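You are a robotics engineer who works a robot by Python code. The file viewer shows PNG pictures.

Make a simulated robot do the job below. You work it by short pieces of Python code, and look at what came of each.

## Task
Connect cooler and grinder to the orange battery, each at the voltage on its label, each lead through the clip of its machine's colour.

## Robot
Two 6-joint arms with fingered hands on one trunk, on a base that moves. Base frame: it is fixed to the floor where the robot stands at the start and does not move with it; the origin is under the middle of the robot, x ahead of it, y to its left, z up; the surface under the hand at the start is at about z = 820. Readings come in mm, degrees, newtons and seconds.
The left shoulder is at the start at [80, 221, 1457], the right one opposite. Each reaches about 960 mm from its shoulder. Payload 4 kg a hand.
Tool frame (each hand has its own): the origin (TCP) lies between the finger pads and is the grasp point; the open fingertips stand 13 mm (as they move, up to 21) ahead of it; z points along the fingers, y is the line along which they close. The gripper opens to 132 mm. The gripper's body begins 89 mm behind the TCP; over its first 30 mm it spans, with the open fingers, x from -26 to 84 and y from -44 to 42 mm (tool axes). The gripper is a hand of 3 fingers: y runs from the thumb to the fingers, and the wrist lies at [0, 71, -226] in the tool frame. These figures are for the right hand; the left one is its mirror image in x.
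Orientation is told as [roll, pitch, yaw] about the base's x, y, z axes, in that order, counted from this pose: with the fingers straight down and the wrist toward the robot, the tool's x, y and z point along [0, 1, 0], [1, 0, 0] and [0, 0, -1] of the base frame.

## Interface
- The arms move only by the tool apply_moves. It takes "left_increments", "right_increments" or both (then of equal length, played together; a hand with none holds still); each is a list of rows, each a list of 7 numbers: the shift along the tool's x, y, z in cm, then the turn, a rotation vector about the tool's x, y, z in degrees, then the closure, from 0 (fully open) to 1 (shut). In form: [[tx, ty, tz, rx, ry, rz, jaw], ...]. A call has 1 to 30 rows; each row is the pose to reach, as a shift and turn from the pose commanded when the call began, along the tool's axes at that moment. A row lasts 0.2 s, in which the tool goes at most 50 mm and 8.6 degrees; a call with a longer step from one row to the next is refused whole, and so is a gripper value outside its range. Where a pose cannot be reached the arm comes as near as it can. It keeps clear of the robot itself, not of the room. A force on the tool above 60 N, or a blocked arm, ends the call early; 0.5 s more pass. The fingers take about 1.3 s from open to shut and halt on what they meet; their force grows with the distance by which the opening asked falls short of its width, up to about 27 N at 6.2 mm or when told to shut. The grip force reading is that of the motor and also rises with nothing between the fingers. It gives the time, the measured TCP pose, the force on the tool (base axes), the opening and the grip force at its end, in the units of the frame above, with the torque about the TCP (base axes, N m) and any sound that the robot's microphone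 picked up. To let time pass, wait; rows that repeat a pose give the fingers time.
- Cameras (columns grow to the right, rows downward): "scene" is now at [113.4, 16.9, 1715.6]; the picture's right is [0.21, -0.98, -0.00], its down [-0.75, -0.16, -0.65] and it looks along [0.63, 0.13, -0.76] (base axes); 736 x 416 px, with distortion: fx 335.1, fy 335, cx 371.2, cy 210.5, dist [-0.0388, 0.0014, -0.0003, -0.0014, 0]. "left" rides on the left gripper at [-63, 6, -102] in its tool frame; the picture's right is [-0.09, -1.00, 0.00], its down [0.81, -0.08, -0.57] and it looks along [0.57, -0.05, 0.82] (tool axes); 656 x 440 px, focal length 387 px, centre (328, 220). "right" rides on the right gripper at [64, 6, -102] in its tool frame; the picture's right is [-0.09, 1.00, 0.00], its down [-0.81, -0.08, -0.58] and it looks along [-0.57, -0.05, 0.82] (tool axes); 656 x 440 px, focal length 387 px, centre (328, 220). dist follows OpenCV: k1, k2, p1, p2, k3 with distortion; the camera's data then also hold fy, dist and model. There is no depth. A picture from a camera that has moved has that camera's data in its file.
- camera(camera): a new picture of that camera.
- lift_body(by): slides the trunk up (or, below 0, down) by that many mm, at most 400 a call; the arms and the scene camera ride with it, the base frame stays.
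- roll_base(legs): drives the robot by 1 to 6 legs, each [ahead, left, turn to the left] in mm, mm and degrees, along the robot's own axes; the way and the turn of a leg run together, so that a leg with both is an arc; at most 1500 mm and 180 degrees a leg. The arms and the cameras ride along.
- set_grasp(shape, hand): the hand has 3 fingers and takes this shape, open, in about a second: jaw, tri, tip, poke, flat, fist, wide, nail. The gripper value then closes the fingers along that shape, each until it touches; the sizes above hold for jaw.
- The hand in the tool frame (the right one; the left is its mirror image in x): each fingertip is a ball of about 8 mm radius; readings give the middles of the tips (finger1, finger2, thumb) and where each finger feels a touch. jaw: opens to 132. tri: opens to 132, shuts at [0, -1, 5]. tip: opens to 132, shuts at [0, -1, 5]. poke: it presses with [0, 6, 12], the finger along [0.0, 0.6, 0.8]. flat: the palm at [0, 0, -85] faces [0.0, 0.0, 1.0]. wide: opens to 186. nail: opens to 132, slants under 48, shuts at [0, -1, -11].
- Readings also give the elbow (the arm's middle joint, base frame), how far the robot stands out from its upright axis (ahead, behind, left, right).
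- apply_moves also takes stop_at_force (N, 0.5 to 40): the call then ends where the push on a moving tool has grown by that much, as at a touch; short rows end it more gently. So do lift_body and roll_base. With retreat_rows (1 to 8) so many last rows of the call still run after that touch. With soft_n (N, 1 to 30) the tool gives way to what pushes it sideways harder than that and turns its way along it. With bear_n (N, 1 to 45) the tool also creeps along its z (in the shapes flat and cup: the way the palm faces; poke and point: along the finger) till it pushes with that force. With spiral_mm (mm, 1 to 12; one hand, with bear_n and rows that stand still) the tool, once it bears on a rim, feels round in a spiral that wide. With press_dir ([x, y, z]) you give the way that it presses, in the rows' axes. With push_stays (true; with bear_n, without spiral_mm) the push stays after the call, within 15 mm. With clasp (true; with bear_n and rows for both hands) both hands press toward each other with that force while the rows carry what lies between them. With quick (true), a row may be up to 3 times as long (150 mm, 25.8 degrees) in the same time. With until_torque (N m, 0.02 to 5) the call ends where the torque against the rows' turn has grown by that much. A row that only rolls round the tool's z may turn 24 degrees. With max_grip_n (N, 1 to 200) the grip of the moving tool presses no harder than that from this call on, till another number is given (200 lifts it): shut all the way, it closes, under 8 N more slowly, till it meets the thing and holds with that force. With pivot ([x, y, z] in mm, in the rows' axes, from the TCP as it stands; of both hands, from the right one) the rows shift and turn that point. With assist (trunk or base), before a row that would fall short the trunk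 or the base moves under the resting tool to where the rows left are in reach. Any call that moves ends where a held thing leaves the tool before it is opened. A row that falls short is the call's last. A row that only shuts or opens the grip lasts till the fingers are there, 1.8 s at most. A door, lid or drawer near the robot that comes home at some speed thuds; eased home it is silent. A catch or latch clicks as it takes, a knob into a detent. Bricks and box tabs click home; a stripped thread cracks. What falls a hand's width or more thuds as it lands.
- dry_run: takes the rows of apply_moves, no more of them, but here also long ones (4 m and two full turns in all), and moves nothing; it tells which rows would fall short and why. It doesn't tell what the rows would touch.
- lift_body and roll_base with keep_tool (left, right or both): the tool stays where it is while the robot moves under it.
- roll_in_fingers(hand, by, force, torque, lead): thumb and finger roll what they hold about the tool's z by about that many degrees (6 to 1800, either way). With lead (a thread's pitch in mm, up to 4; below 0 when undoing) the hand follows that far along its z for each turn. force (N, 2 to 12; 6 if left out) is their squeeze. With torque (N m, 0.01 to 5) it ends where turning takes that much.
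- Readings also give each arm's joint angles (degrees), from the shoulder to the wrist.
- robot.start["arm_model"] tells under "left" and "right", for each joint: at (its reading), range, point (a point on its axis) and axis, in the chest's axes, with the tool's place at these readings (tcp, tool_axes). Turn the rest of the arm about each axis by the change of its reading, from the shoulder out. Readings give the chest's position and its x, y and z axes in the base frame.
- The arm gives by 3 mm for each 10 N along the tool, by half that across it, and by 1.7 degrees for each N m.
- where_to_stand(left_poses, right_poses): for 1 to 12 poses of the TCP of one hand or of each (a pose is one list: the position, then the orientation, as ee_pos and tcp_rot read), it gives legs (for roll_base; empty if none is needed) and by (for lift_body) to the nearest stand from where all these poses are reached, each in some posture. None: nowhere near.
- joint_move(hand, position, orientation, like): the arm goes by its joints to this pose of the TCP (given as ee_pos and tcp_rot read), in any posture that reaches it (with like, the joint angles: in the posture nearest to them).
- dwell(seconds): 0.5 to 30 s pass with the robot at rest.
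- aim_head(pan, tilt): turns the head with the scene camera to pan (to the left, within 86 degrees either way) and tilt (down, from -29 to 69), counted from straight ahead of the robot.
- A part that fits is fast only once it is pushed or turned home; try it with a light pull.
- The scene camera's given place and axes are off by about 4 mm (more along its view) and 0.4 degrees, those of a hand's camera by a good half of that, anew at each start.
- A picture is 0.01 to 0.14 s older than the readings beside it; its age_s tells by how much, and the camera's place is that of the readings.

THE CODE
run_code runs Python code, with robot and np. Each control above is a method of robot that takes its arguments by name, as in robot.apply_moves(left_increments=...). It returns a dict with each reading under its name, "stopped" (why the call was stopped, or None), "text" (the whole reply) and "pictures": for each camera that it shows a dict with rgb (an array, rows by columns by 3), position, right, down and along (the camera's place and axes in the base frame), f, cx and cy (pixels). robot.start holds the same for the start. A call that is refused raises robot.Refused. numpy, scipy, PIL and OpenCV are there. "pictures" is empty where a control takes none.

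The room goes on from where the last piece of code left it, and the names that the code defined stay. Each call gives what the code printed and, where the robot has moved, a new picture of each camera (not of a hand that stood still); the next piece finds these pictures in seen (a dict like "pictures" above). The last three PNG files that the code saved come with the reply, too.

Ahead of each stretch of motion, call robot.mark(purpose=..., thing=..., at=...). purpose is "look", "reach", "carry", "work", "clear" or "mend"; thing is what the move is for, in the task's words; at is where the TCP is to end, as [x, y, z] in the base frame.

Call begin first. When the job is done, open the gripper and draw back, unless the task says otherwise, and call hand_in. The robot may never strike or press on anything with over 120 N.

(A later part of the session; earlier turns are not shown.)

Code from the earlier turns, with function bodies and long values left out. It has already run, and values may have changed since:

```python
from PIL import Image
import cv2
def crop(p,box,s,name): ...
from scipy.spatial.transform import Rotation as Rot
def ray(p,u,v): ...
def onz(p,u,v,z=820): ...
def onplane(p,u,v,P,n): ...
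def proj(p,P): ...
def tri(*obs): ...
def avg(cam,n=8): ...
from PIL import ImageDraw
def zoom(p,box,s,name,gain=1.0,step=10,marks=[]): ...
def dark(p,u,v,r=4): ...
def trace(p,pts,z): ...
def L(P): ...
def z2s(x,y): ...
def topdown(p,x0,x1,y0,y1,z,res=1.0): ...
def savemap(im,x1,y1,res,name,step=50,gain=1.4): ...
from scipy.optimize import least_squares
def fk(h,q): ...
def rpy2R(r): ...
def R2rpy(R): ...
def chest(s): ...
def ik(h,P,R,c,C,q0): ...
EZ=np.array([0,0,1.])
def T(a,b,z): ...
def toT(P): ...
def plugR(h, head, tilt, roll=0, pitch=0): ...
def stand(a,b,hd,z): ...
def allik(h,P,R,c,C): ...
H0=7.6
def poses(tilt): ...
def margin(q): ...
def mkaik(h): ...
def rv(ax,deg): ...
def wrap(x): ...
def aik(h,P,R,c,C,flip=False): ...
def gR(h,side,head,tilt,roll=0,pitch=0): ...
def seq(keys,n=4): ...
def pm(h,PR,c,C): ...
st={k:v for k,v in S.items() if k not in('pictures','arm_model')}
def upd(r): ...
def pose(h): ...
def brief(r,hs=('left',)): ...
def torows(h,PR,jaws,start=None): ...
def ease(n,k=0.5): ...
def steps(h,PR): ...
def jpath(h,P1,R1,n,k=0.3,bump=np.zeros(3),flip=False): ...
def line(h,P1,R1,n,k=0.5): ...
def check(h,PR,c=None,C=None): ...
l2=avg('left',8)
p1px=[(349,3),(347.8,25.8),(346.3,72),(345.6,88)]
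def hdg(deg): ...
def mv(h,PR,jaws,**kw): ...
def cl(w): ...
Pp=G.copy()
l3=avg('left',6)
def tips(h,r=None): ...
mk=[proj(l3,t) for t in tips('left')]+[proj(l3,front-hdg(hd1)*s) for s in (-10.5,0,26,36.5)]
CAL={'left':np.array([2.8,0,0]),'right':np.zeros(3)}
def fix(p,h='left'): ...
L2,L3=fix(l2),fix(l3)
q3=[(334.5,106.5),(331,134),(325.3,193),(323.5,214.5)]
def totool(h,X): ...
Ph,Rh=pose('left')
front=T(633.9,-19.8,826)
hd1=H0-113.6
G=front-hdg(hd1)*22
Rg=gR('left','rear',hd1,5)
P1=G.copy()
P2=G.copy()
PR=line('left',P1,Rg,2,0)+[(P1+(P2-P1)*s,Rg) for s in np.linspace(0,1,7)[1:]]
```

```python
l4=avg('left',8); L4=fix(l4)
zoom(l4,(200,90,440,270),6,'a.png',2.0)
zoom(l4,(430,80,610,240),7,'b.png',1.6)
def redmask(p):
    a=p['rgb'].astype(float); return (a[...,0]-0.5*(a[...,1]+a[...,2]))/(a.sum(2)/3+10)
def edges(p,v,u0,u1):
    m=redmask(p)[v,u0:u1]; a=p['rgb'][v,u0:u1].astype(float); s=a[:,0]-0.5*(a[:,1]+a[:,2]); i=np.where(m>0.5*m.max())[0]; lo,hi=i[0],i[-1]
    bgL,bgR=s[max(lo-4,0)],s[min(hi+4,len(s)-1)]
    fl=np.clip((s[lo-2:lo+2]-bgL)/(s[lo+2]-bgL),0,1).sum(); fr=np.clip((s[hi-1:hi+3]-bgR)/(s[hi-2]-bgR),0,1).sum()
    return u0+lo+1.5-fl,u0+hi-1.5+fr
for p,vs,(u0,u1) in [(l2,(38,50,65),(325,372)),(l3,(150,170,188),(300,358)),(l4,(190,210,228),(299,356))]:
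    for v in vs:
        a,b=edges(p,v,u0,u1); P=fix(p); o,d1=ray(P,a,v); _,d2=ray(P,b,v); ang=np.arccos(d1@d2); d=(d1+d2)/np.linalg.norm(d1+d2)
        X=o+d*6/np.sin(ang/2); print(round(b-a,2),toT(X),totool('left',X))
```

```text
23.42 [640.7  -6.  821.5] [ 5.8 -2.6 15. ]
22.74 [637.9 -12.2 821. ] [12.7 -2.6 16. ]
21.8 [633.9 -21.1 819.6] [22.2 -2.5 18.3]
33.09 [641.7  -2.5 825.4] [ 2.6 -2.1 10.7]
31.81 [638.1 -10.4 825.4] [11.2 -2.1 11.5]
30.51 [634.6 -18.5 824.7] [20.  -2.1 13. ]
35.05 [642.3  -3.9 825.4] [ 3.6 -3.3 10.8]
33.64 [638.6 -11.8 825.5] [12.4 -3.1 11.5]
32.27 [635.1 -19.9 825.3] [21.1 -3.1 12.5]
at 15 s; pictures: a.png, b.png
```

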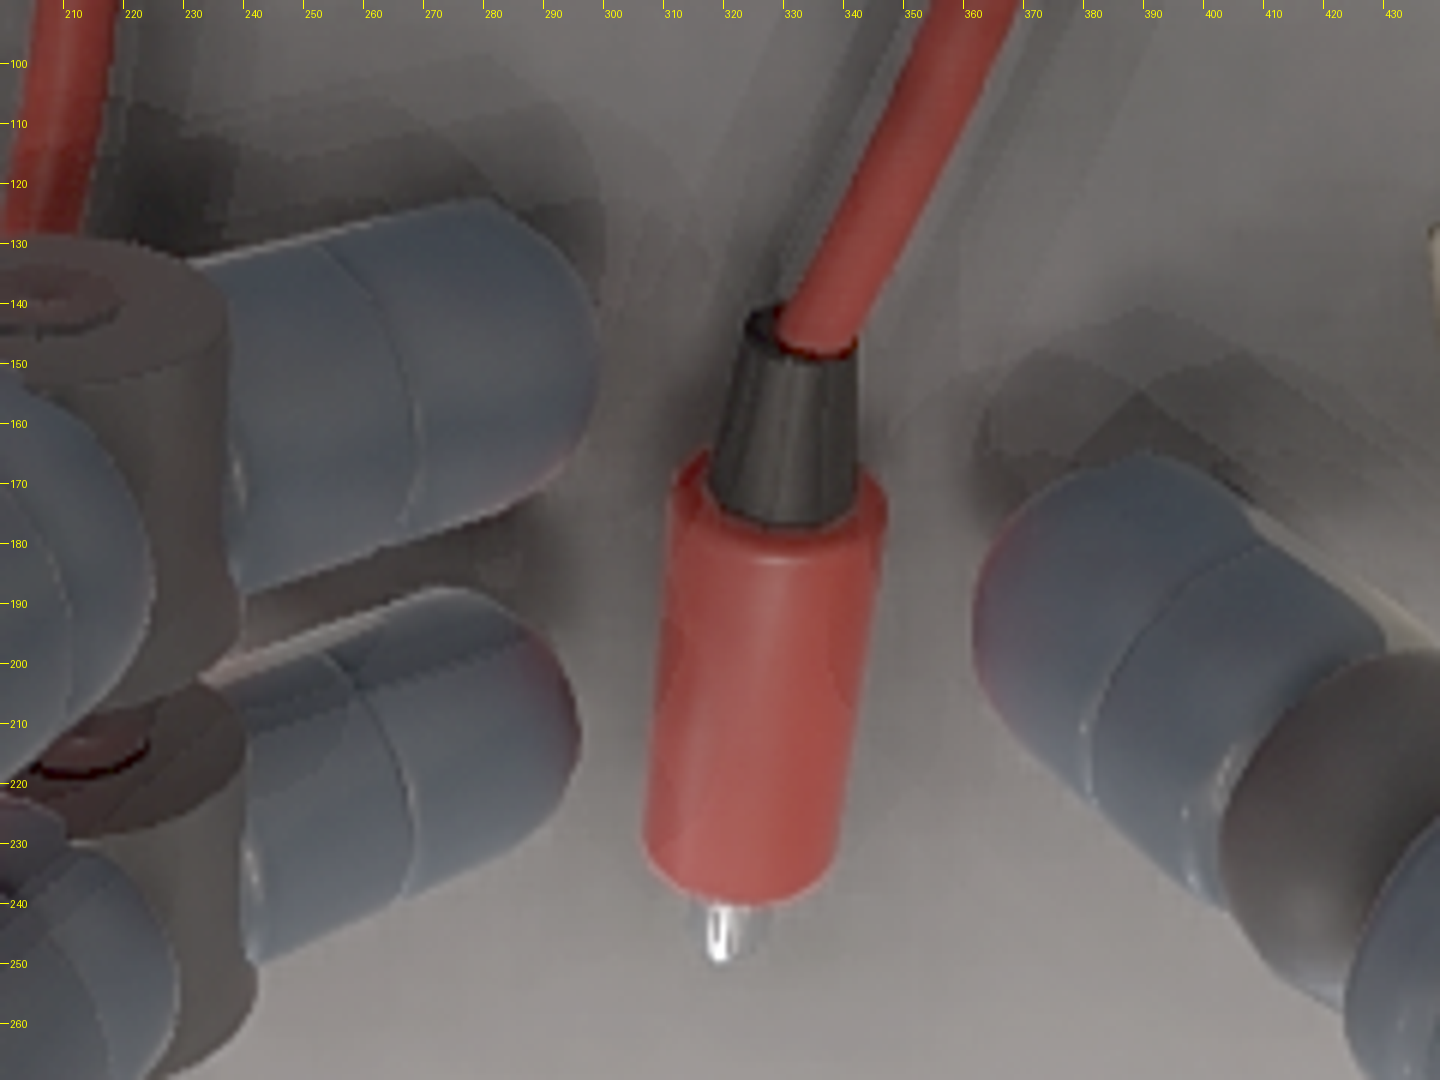

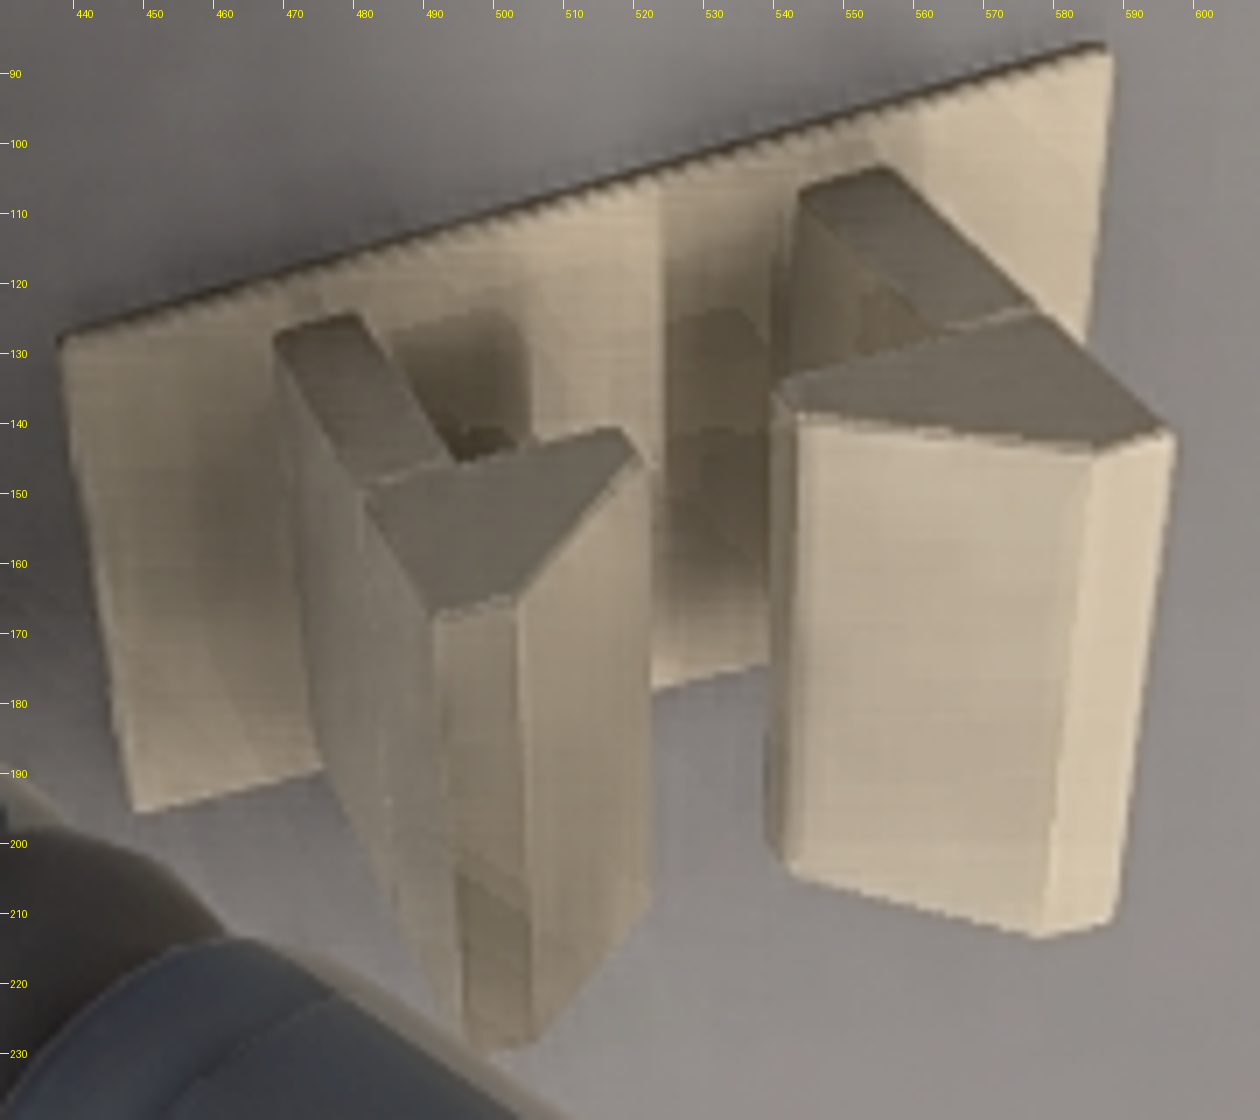

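```python
robot.mark(purpose='reach',thing='plug of the long lead (grinder)',at=list(pose('left')[0]))
r=upd(robot.apply_moves(left_increments=[[0,-0.15,0.1,0,0,0,cl(16)],[0,-0.15,0.15,0,0,0,1],[0,-0.15,0.15,0,0,0,1],[0,-0.15,0.15,0,0,0,1]],max_grip_n=14)); brief(r)
l5=avg('left',4); zoom(l5,(200,90,440,270),6,'a.png',2.0)
```

```text
t 16.1 stopped None
left T [644.6   0.2 836.6] rot [5.1, 0.1, 163.7] F_T [ 0.3 -0.2  3.5] M [-0.02, -0.02, 0.04] w 12.1 g 5.3 q [-40.3, 15.0, 0.0, 74.3, -21.8, -54.2, -137.1] tips [[-12.0, 9.5, 4.1], [11.4, 9.9, 4.2], [-0.2, -9.4, 2.3]]
   left_mean force [0.51, -0.16, 4.01]
   left_touch [None, [11.3, 3.9, 7.9], [0.0, -5.0, 5.9]]
   right_mean force [0.41, 0.35, -0.07]
   left joints allow a turn about the tool's z of [20.0, -140.0]
at 16 s; pictures: scene, left, a.png
```

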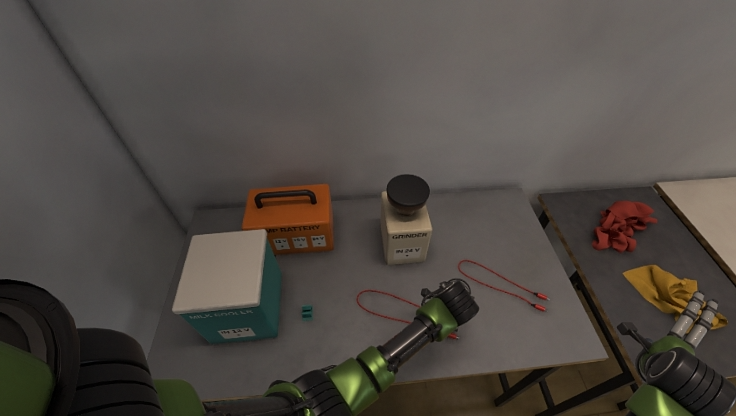

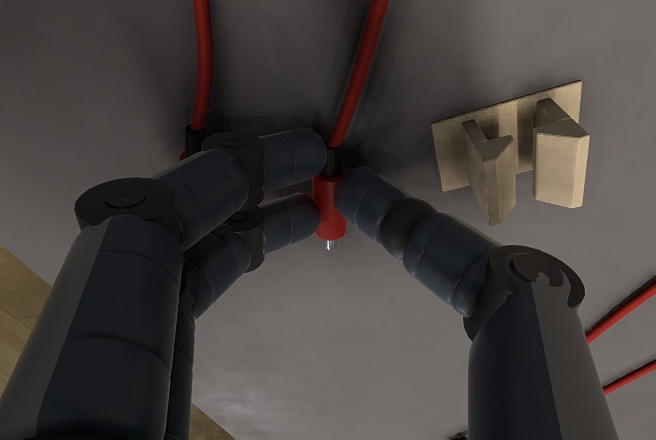

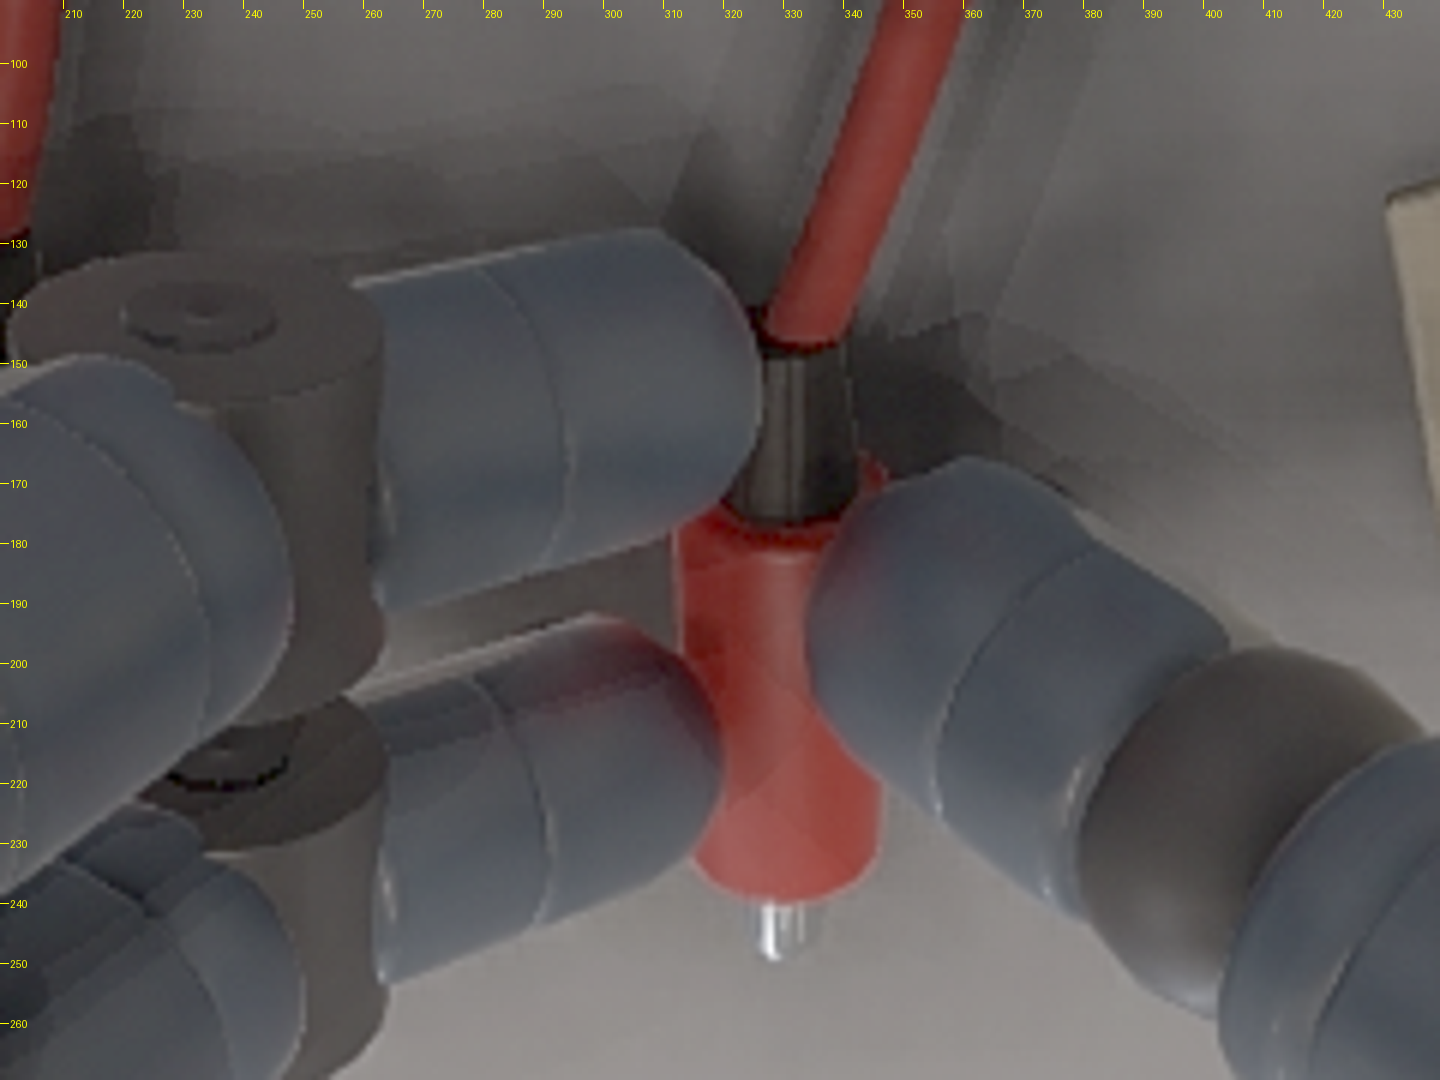

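```python
Ph,Rh=pose('left')
robot.mark(purpose='mend',thing='plug of the long lead (grinder): regrip with nails',at=[Ph[0],Ph[1],872])
PR=[(Ph+EZ*z,Rh) for z in (1,8,22,34,37)]
r=mv('left',PR,[cl(22),cl(24),cl(28),cl(40),cl(50)])
r=upd(robot.set_grasp(shape='nail',hand='left')); brief(r)
```

```text
t 17.7 stopped None
left T [642.6   0.5 869.9] rot [5.1, 0.0, 163.7] F_T [ 0.1 -0.   0.2] M [-0.03, -0.02, 0.0] w 50.0 g 0.1 q [-40.3, 14.4, 0.0, 80.9, -20.4, -59.9, -139.6] tips [[-11.8, 32.9, 4.7], [12.8, 31.8, 5.4], [0.0, -34.1, 4.6]]
   left joints allow a turn about the tool's z of [20.0, -120.0]
t 18.6 stopped None
left T [643.8   1.7 871.6] rot [5.1, 0.0, 163.7] F_T [ 0.9 -0.3  0.6] M [0.01, 0.02, 0.04] w 131.6 g 0.1 q [-40.3, 14.5, 0.0, 80.8, -20.4, -59.9, -139.7] tips [[-11.9, 72.2, 6.6], [11.8, 71.7, 5.5], [0.1, -73.5, 4.7]]
at 19 s; pictures: scene, left
```

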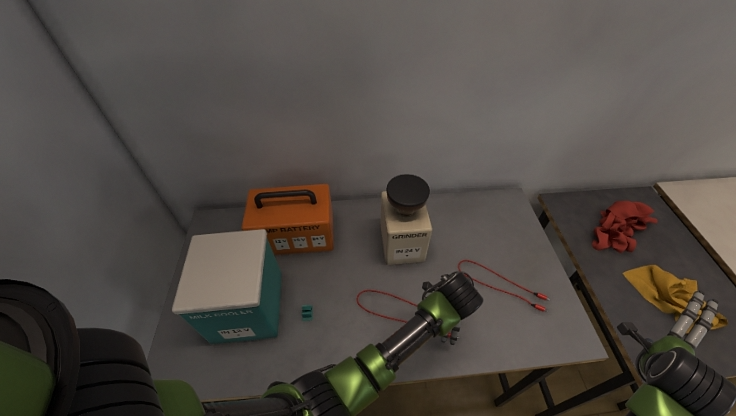

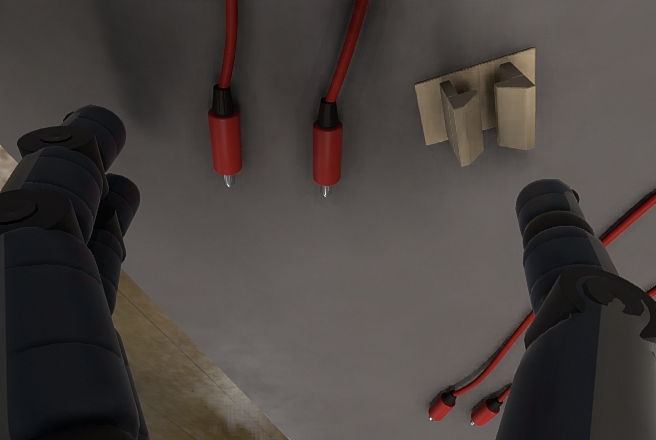

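```python
def projN(p,P):
    q=np.asarray(P,float)-p['position']; z=q@p['along']; return np.stack([p['cx']+p['f']*(q@p['right'])/z,p['cy']+p['f']*(q@p['down'])/z],-1)
def hull(p,F,d,rad=6.,Lb=26.):
    e1=np.cross(d,[0.1,0.2,1]);e1/=np.linalg.norm(e1);e2=np.cross(d,e1); a=np.linspace(0,2*np.pi,48,endpoint=False)
    ring=np.outer(np.cos(a),e1)+np.outer(np.sin(a),e2)
    pts=np.vstack([F+ring*(rad-.6),F-d*.6+ring*rad,F-d*(Lb-.6)+ring*rad,F-d*Lb+ring*(rad-.6)])
    return cv2.convexHull(projN(p,pts).astype(np.float32))
def redcontour(p,box,th=0.35):
    a=p['rgb'].astype(np.float32)[box[1]:box[3],box[0]:box[2]]; s=4
    a=cv2.resize(a,None,fx=s,fy=s,interpolation=cv2.INTER_CUBIC); m=((a[...,0]-.5*(a[...,1]+a[...,2]))/(a.mean(2)+10)>th).astype(np.uint8)
    m=cv2.morphologyEx(m,cv2.MORPH_OPEN,np.ones((5,5),np.uint8))
    cs=cv2.findContours(m,cv2.RETR_EXTERNAL,cv2.CHAIN_APPROX_NONE)[0]; c=max(cs,key=cv2.contourArea)[:,0].astype(float)
    return (c+.5)/s-.5+np.array(box[:2])
def sdist(H,pts): return np.array([cv2.pointPolygonTest(H,(float(u),float(v)),True) for u,v in pts])
def fit_table(p,box,F0,h0,z=825.6):
    c=redcontour(p,box)[::4]
    f=lambda x: sdist(hull(p,np.array([x[0],x[1],z]),hdg(x[2])),c)
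    s=least_squares(f,[F0[0],F0[1],h0],loss='cauchy',f_scale=0.7,diff_step=None,x_scale=[1,1,2],jac=lambda x:np.stack([(f(x+e)-f(x-e))/(2*e.sum()) for e in np.diag([.05,.05,.1])],1))
    return np.array([s.x[0],s.x[1],z]),s.x[2],np.median(np.abs(s.fun))
def showplug(p,F,d,box,s,name,gain=1.8,extra=[]):
    H=hull(p,F,d)[:,0]; a=np.clip(255*(p['rgb']/255.)**(1/gain),0,255).astype(np.uint8)
    zoom(p,box,s,name,gain,marks=[proj(p,F+d*10.5),proj(p,F-d*36.5)]+list(extra)); im=Image.open(name); dr=ImageDraw.Draw(im)
    dr.polygon([((u-box[0]+.5)*s,(v-box[1]+.5)*s) for u,v in H],outline=(0,255,0)); im.save(name)
l6=avg('left',6); L6=fix(l6)
F1,h1,e=fit_table(L6,(305,115,352,190),onz(L6,326,177,825.6),hd1+5); print(toT(F1),h1-H0,e)
F2,h2,e=fit_table(L6,(200,105,250,182),onz(L6,228,168,825.6),hd1); print(toT(F2),h2-H0,e)
showplug(L6,F1,hdg(h1),(290,80,370,210),8,'a.png')
G=F1-hdg(h1)*22; Rg=gR('left','rear',h1,5)
G=G+Rg[:,1]*0.7
P1=G.copy();P1[2]=850
PR=[(pose('left')[0]*(1-s)+P1*s,Rg) for s in (0.03,0.08,0.15,0.3,0.55,0.8,1)]
robot.mark(purpose='mend',thing='plug of the long lead (grinder): regrip with nails',at=[G[0],G[1],826])
r=mv('left',PR,[.15,.3,.45,.6,.72,cl(24),cl(24)])
```

```text
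[635.8 -23.5 825.6] -109.77524870034843 0.37772444881864886
[596.8  -4.9 825.6] -114.58711534529927 0.4986242930254538
t 20.6 stopped None
left T [643.2  -3.5 850.2] rot [5.0, 0.0, 168.1] F_T [ 0.1 -0.8  0. ] M [0.0, 0.01, 0.01] w 28.2 g 7.4 q [-41.3, 15.6, 0.0, 75.8, -24.5, -58.5, -132.3] tips [[-11.7, 22.4, -11.3], [11.3, 21.4, -10.7], [0.7, -22.0, -13.3]]
   left joints allow a turn about the tool's z of [30.0, -320.0]
at 21 s; pictures: scene, left, a.png
```

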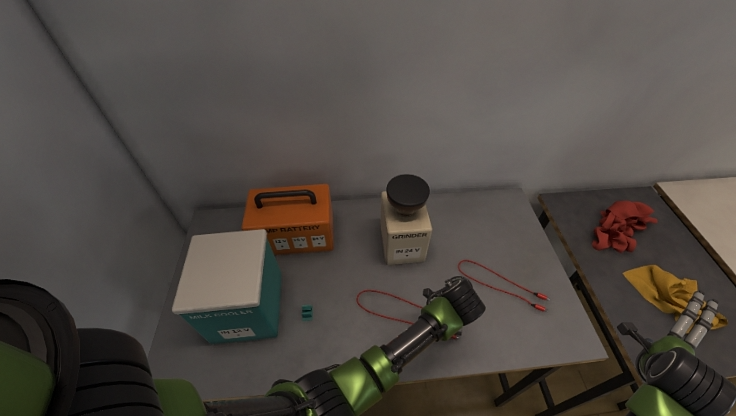

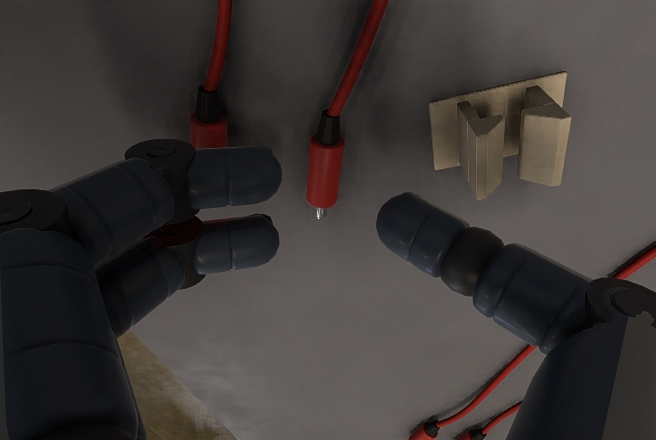

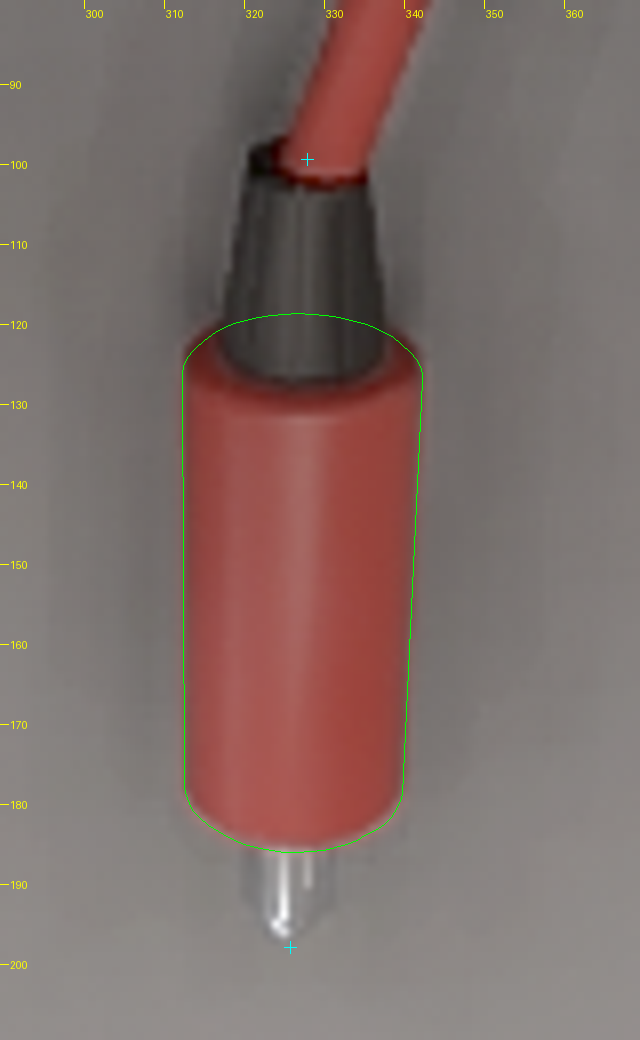

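```python
l7=avg('left',6); L7=fix(l7); Ph,Rh=pose('left')
zoom(l7,(0,80,330,330),4.5,'a.png',2.0,marks=[proj(L7,t) for t in tips('left')],step=20)
zoom(l7,(330,140,656,400),4.5,'b.png',2.0,marks=[proj(L7,t) for t in tips('left')],step=20)
for nm,uv,x in [('dip',(157,151),-20.7),('pip',(12,209),-23),('thumb dip',(468,262),0),('thumb dip side',(480,233),-8),('thumb pip',(630,296),-11)]:
    print(nm,totool('left',onplane(L7,*uv,Ph+Rh[:,0]*x,Rh[:,0])))
F1b,h1b,e=fit_table(L7,(298,130,352,213),F1,h1); print(toT(F1b),h1b-H0,e,totool('left',F1b))
print('p2',[totool('left',F2-hdg(h2)*s) for s in (0,26,36)])
print('clip',[totool('left',T(690,b,842)) for b in (3,-22)])
```

```text
dip [-20.7  40.6 -18.6]
pip [-23.   53.3 -48.6]
thumb dip [ -0.  -38.5 -26. ]
thumb dip side [ -8.  -39.8 -23.9]
thumb pip [-11.  -62.9 -46.4]
[637.2 -21.9 825.6] -109.58065104546417 0.5783405377883415 [17.2 -0.5 26.2]
p2 [array([14.6, 43.3, 26. ]), array([-11.2,  40.9,  23.7]), array([-21.1,  40.1,  22.9])]
clip [array([-22.4, -42. ,   6.3]), array([  1.1, -50.3,   8.3])]
at 21 s; pictures: a.png, b.png
```

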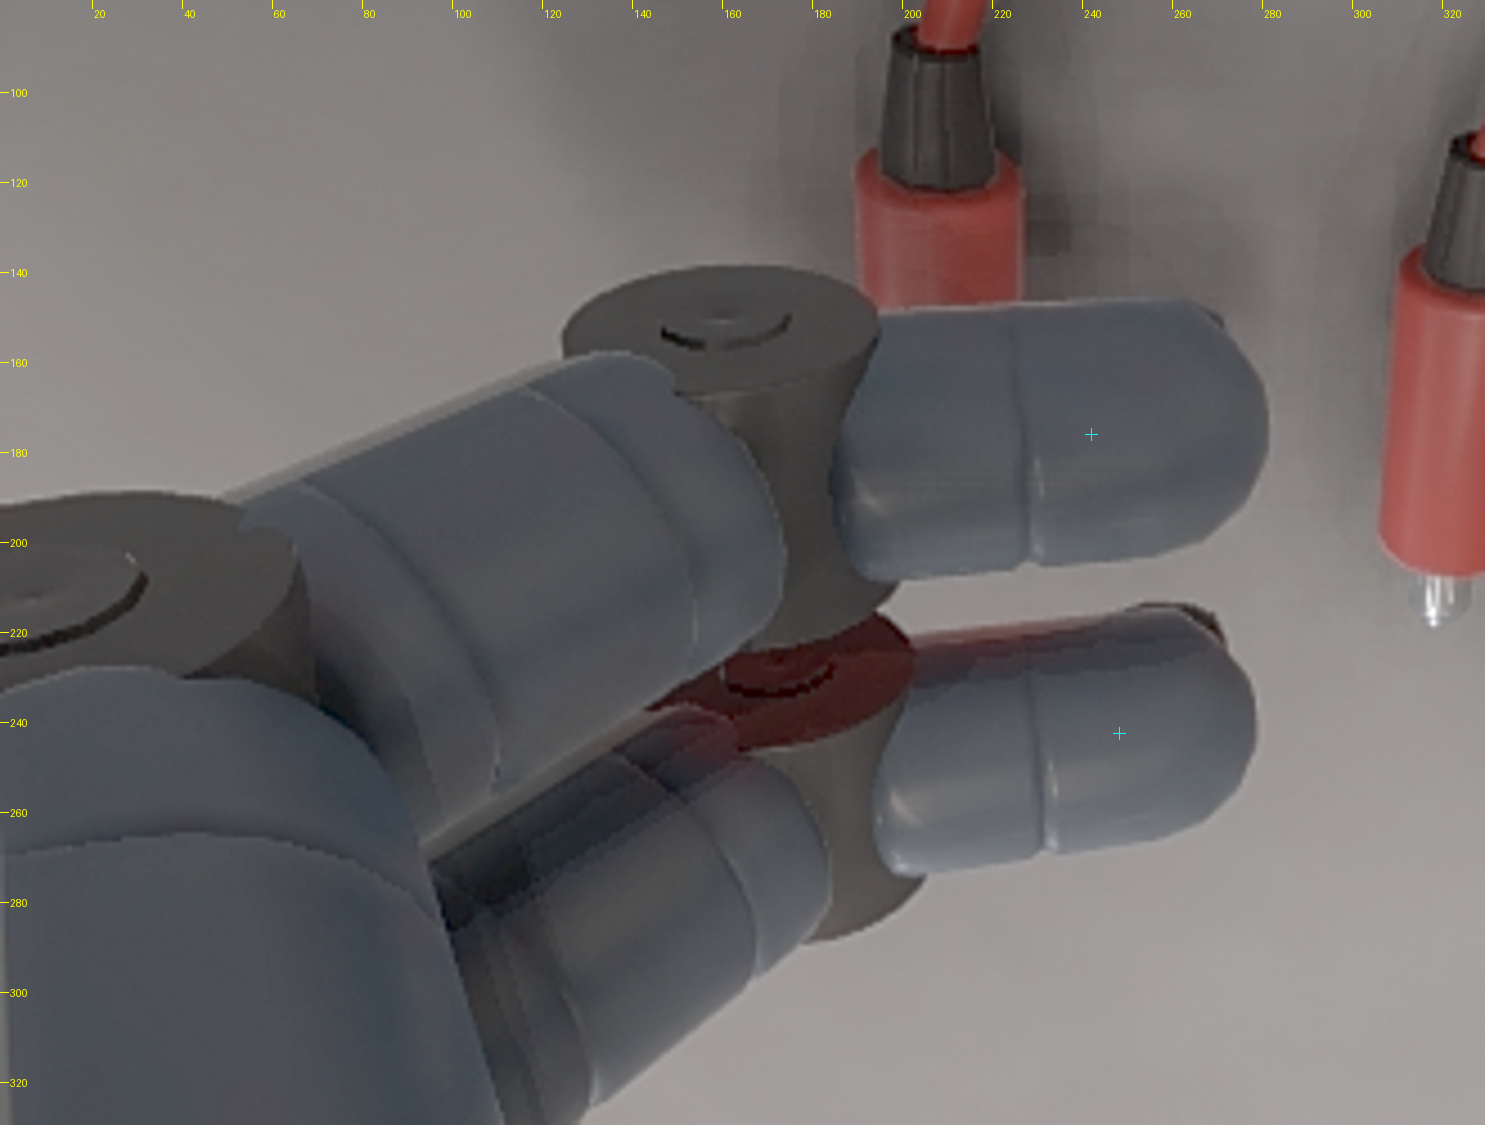

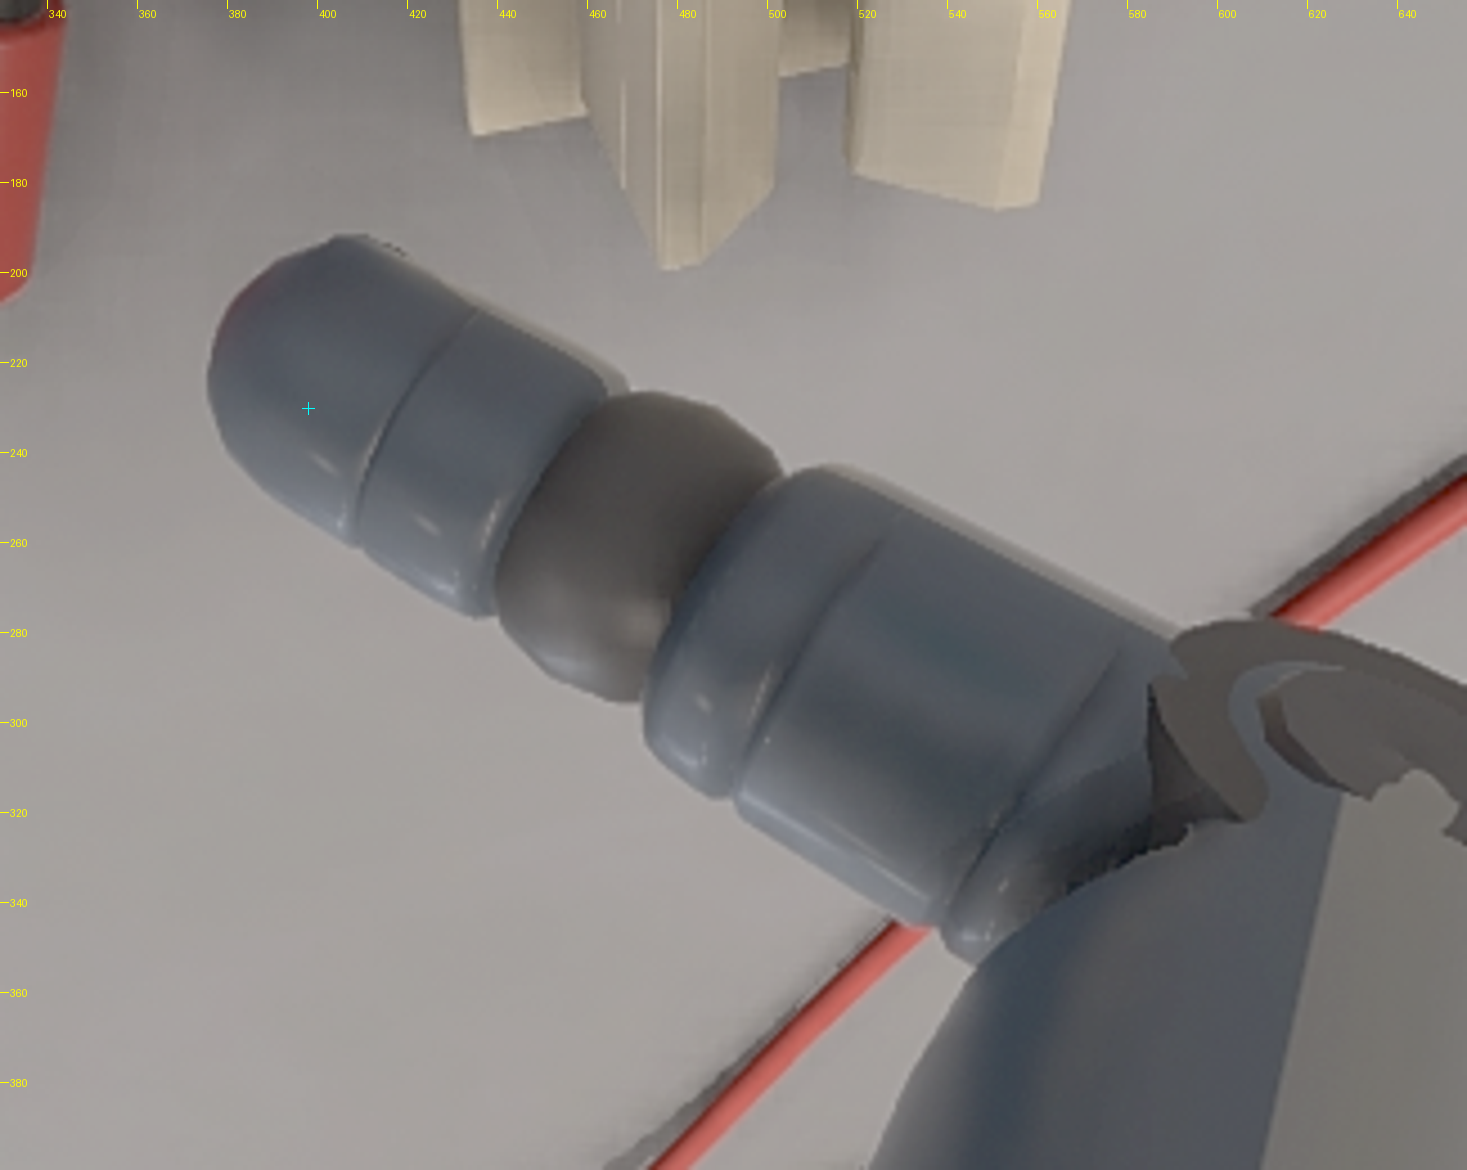

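```python
h1=h1b; Gt=F1b-hdg(h1)*21.5
Rg=gR('left','rear',h1,5)
Rg2=Rg@Rot.from_euler('x',-4,degrees=True).as_matrix(); print('finger side rises',(Rg2[:,1])[2])
if Rg2[2,1]<0: Rg2=Rg@Rot.from_euler('x',4,degrees=True).as_matrix()
# the middle of the tips (tool 0,0.8,-11) goes over the grip point
Pg=Gt-Rg2@np.array([0,0.8,-11.]); 
Pa=Pg.copy(); Pa[2]=830; Pb=Pg.copy(); Pb[2]=814
PR=line('left',Pa,Rg2,3,0)+[(Pa+(Pb-Pa)*s,Rg2) for s in np.linspace(0,1,7)[1:]]
robot.mark(purpose='mend',thing='plug of the long lead (grinder): regrip with nails',at=[Pg[0],Pg[1],821])
r=mv('left',PR,cl(18),stop_at_force=3,max_grip_n=200)
l8=avg('left',4); zoom(l8,(100,100,540,340),3.3,'a.png',2.0,step=20)
```

```text
finger side rises 0.06949102930147368
t 22.6 stopped stopped in row 7 (left hand): the force on the tool changed by as much as was asked; the commanded pose now lies on the row's line, as far along as the tool got
left T [643.7  -2.9 827.3] rot [4.7, -3.7, 167.7] F_T [-1.8  0.3  0.6] M [-0.01, -0.12, -0.02] w 17.9 g 0.1 q [-40.2, 18.1, 0.0, 68.9, -21.9, -56.7, -133.4] tips [[-12.2, 16.0, -11.2], [11.4, 17.7, -11.4], [-0.3, -17.8, -11.6]]
   left_touch [None, None, [-3.1, -45.0, -23.3]]
   left joints allow a turn about the tool's z of [20.0, -90.0]
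   stopped in row 7 (left hand) the force on the tool changed by as much as was asked; the commanded pose now lies on the row's line, as far along as the tool got
at 23 s; pictures: scene, left, a.png
```

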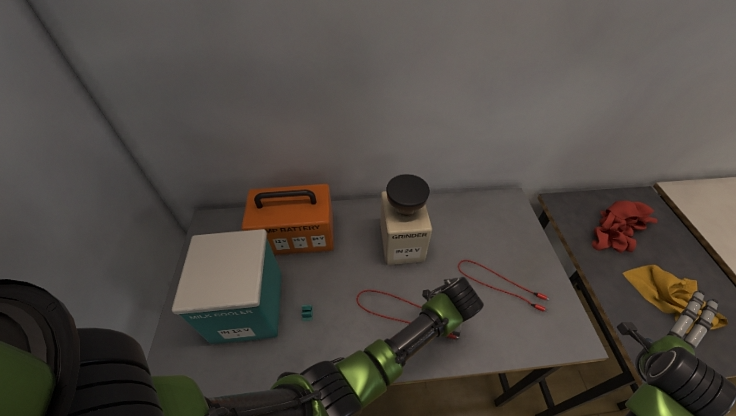

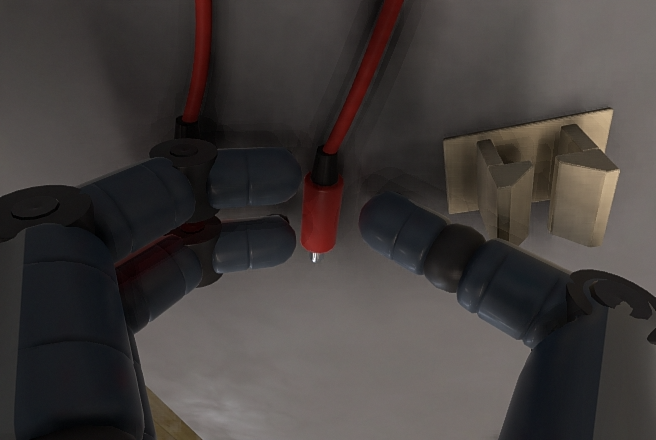

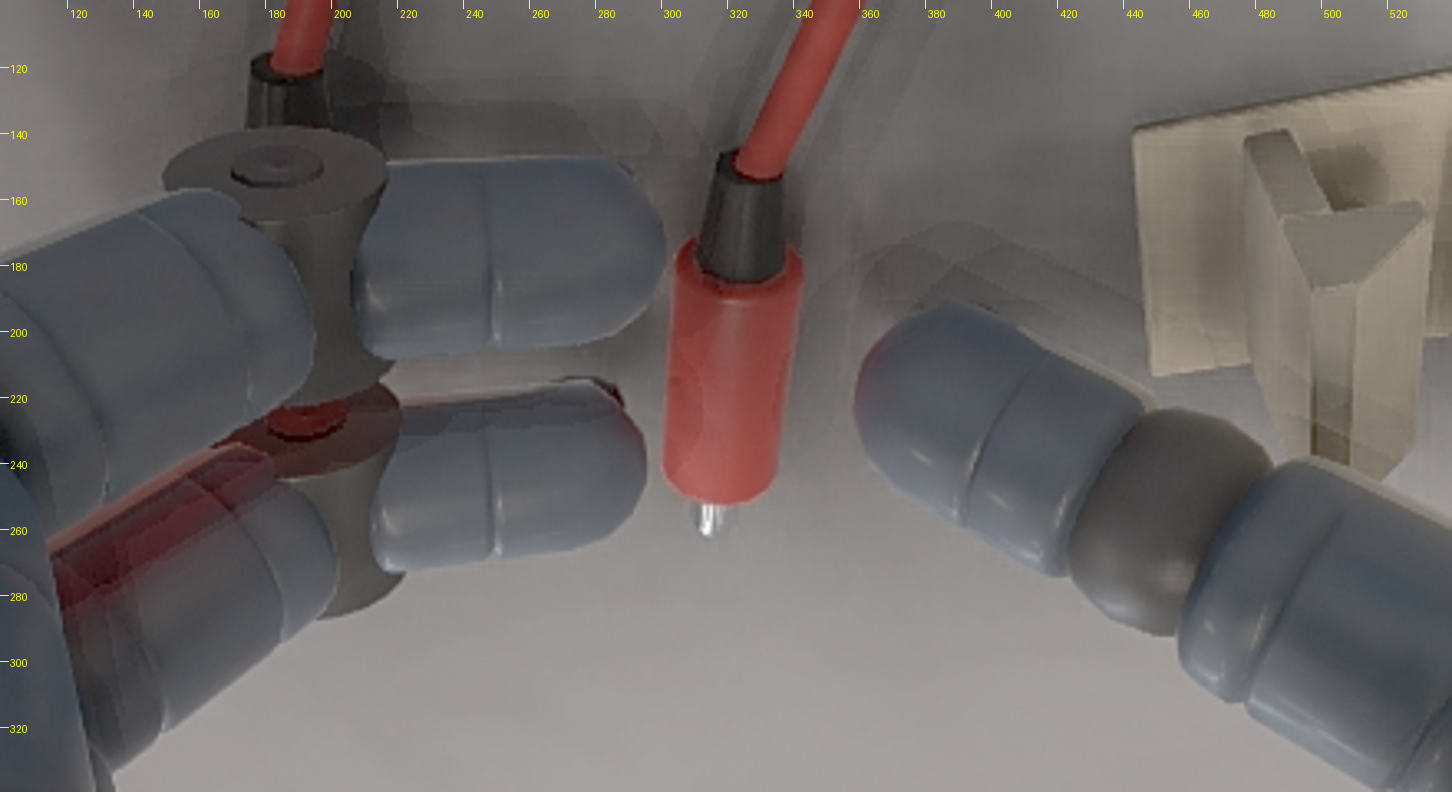

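```python
Ph,Rh=pose('left'); yh=Rh[:,1].copy(); yh[2]=0; yh/=np.linalg.norm(yh)
PR=[(Ph+yh*a-EZ*b,Rh) for a,b in [(1.5,0),(2.5,1.5),(3,3),(3.3,4.5),(3.5,6),(3.5,7.5),(3.5,9),(3.5,10.5)]]
r=mv('left',PR,cl(13),stop_at_force=4)
l8=avg('left',4); zoom(l8,(100,100,540,340),3.3,'a.png',2.0,step=20)
```

```text
t 24.5 stopped stopped in row 7 (left hand): the force on the tool changed by as much as was asked; the commanded pose now lies on the row's line, as far along as the tool got
left T [639.2  -0.7 823.6] rot [4.7, -3.6, 167.7] F_T [-2.6 -0.4  0.8] M [0.01, -0.07, -0.01] w 13.4 g 0.0 q [-40.4, 17.7, 0.0, 68.9, -22.2, -56.4, -132.9] tips [[-12.1, 15.4, -10.9], [11.6, 14.3, -10.9], [0.7, -15.1, -11.8]]
   left_touch [None, None, [-2.9, -47.1, -26.8]]
   left joints allow a turn about the tool's z of [20.0, -100.0]
   stopped in row 7 (left hand) the force on the tool changed by as much as was asked; the commanded pose now lies on the row's line, as far along as the tool got
at 25 s; pictures: scene, left, a.png
```

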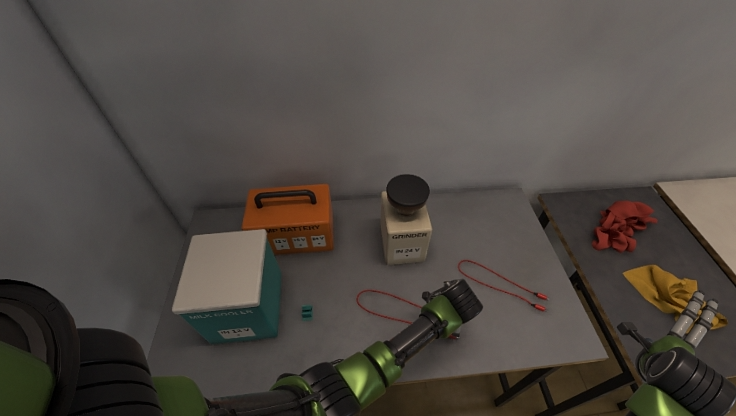

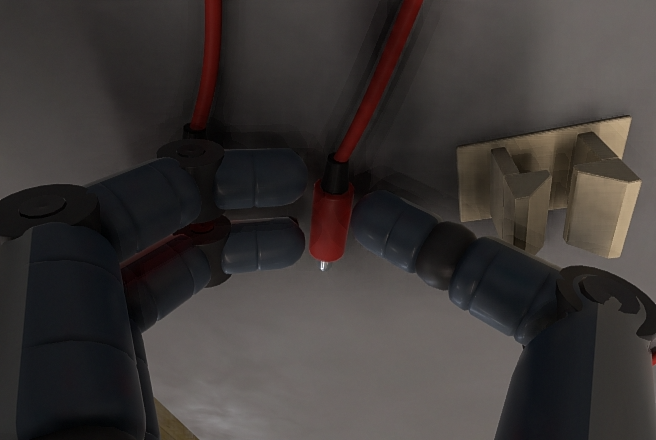

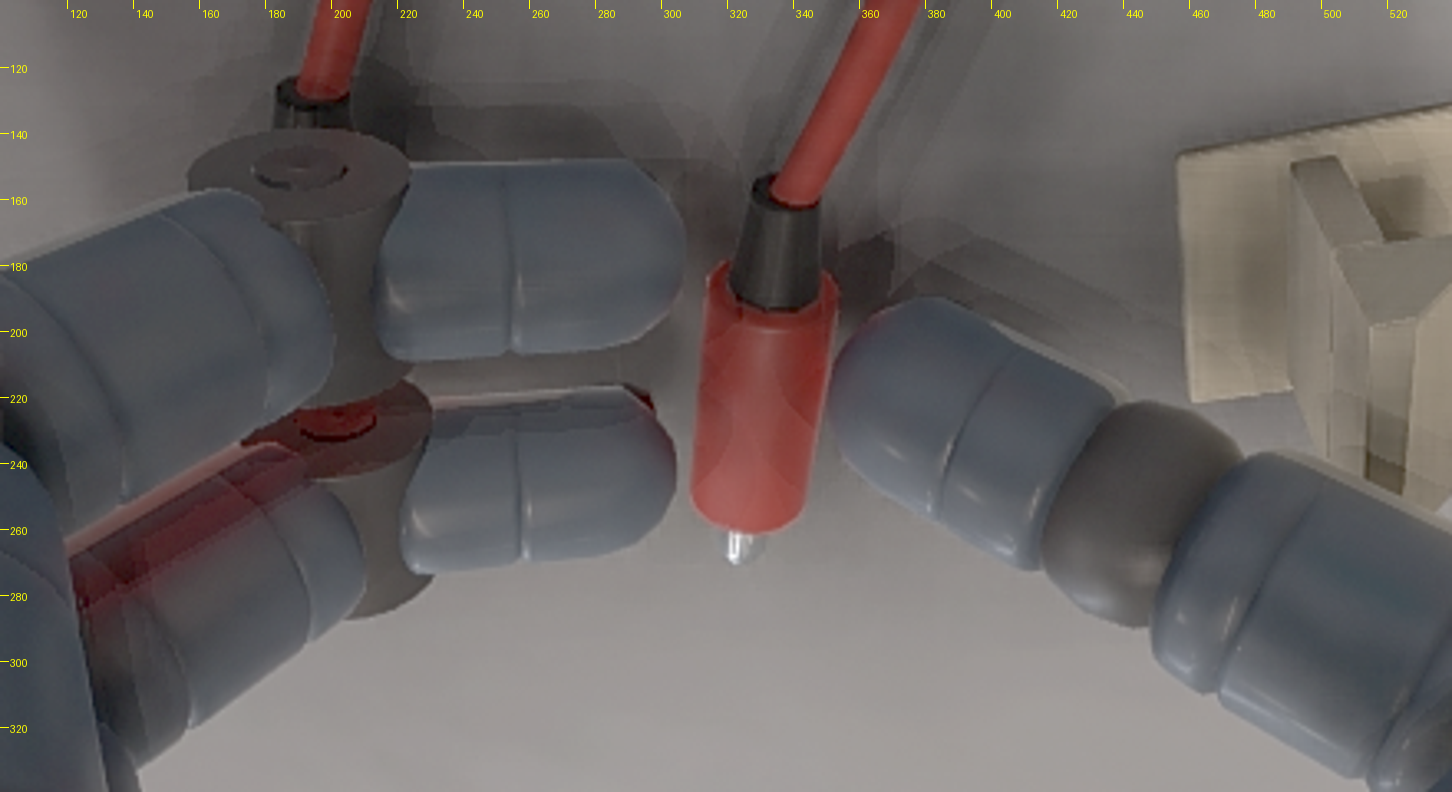

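```python
Ph,Rh=pose('left')
c0_=Ph+Rh@np.array([0,0,-11.]); Rn=gR('left','rear',h1,5)@Rot.from_euler('x',-1.5,degrees=True).as_matrix()
PR=[]
for a,b in [(1.2,0.5),(2,1.8),(2.4,3),(2.4,4),(2.4,4.6)]:
    PR.append((c0_+yh*a-EZ*b-Rn@np.array([0,0,-11.]),Rn))
r=mv('left',PR,cl(13),stop_at_force=5)
r=upd(robot.apply_moves(left_increments=[[0,0,0.05,0,0,0,1]]*3,max_grip_n=10)); brief(r)
l8=avg('left',4); zoom(l8,(200,120,440,300),6,'a.png',2.0,step=20)
```

```text
t 26.2 stopped stopped in row 5 (left hand): the force on the tool changed by as much as was asked; the commanded pose now lies on the row's line, as far along as the tool got
left T [638.9  -1.8 821.2] rot [5.3, -2.3, 167.7] F_T [0.2 0.6 1.3] M [-0.01, 0.0, -0.01] w 13.9 g 0.0 q [-40.7, 16.4, 0.0, 70.3, -23.2, -55.0, -131.9] tips [[-12.2, 14.5, -10.1], [11.6, 14.3, -10.9], [-0.3, -16.1, -10.5]]
   left_touch [[-10.3, 38.2, -8.3], None, None]
   left joints allow a turn about the tool's z of [20.0, -110.0]
   stopped in row 5 (left hand) the force on the tool changed by as much as was asked; the commanded pose now lies on the row's line, as far along as the tool got
t 27.8 stopped None
left T [638.4   0.5 821.2] rot [5.4, -2.1, 167.7] F_T [ 0.1 -1.2  0.8] M [0.0, -0.01, 0.01] w 5.3 g 5.4 q [-40.7, 16.1, 0.0, 70.5, -23.3, -54.9, -131.8] tips [[-12.0, 9.6, -10.9], [11.9, 10.9, -9.9], [0.0, -10.2, -13.4]]
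   left_mean force [-0.4, -0.4, 1.05]
   left_touch [[-10.7, 3.6, -8.0], [9.7, 5.1, -5.5], [0.5, -4.3, -9.2]]
   right_mean force [-0.29, -0.15, -0.04]
   left joints allow a turn about the tool's z of [20.0, -110.0]
at 28 s; pictures: scene, left, a.png
```

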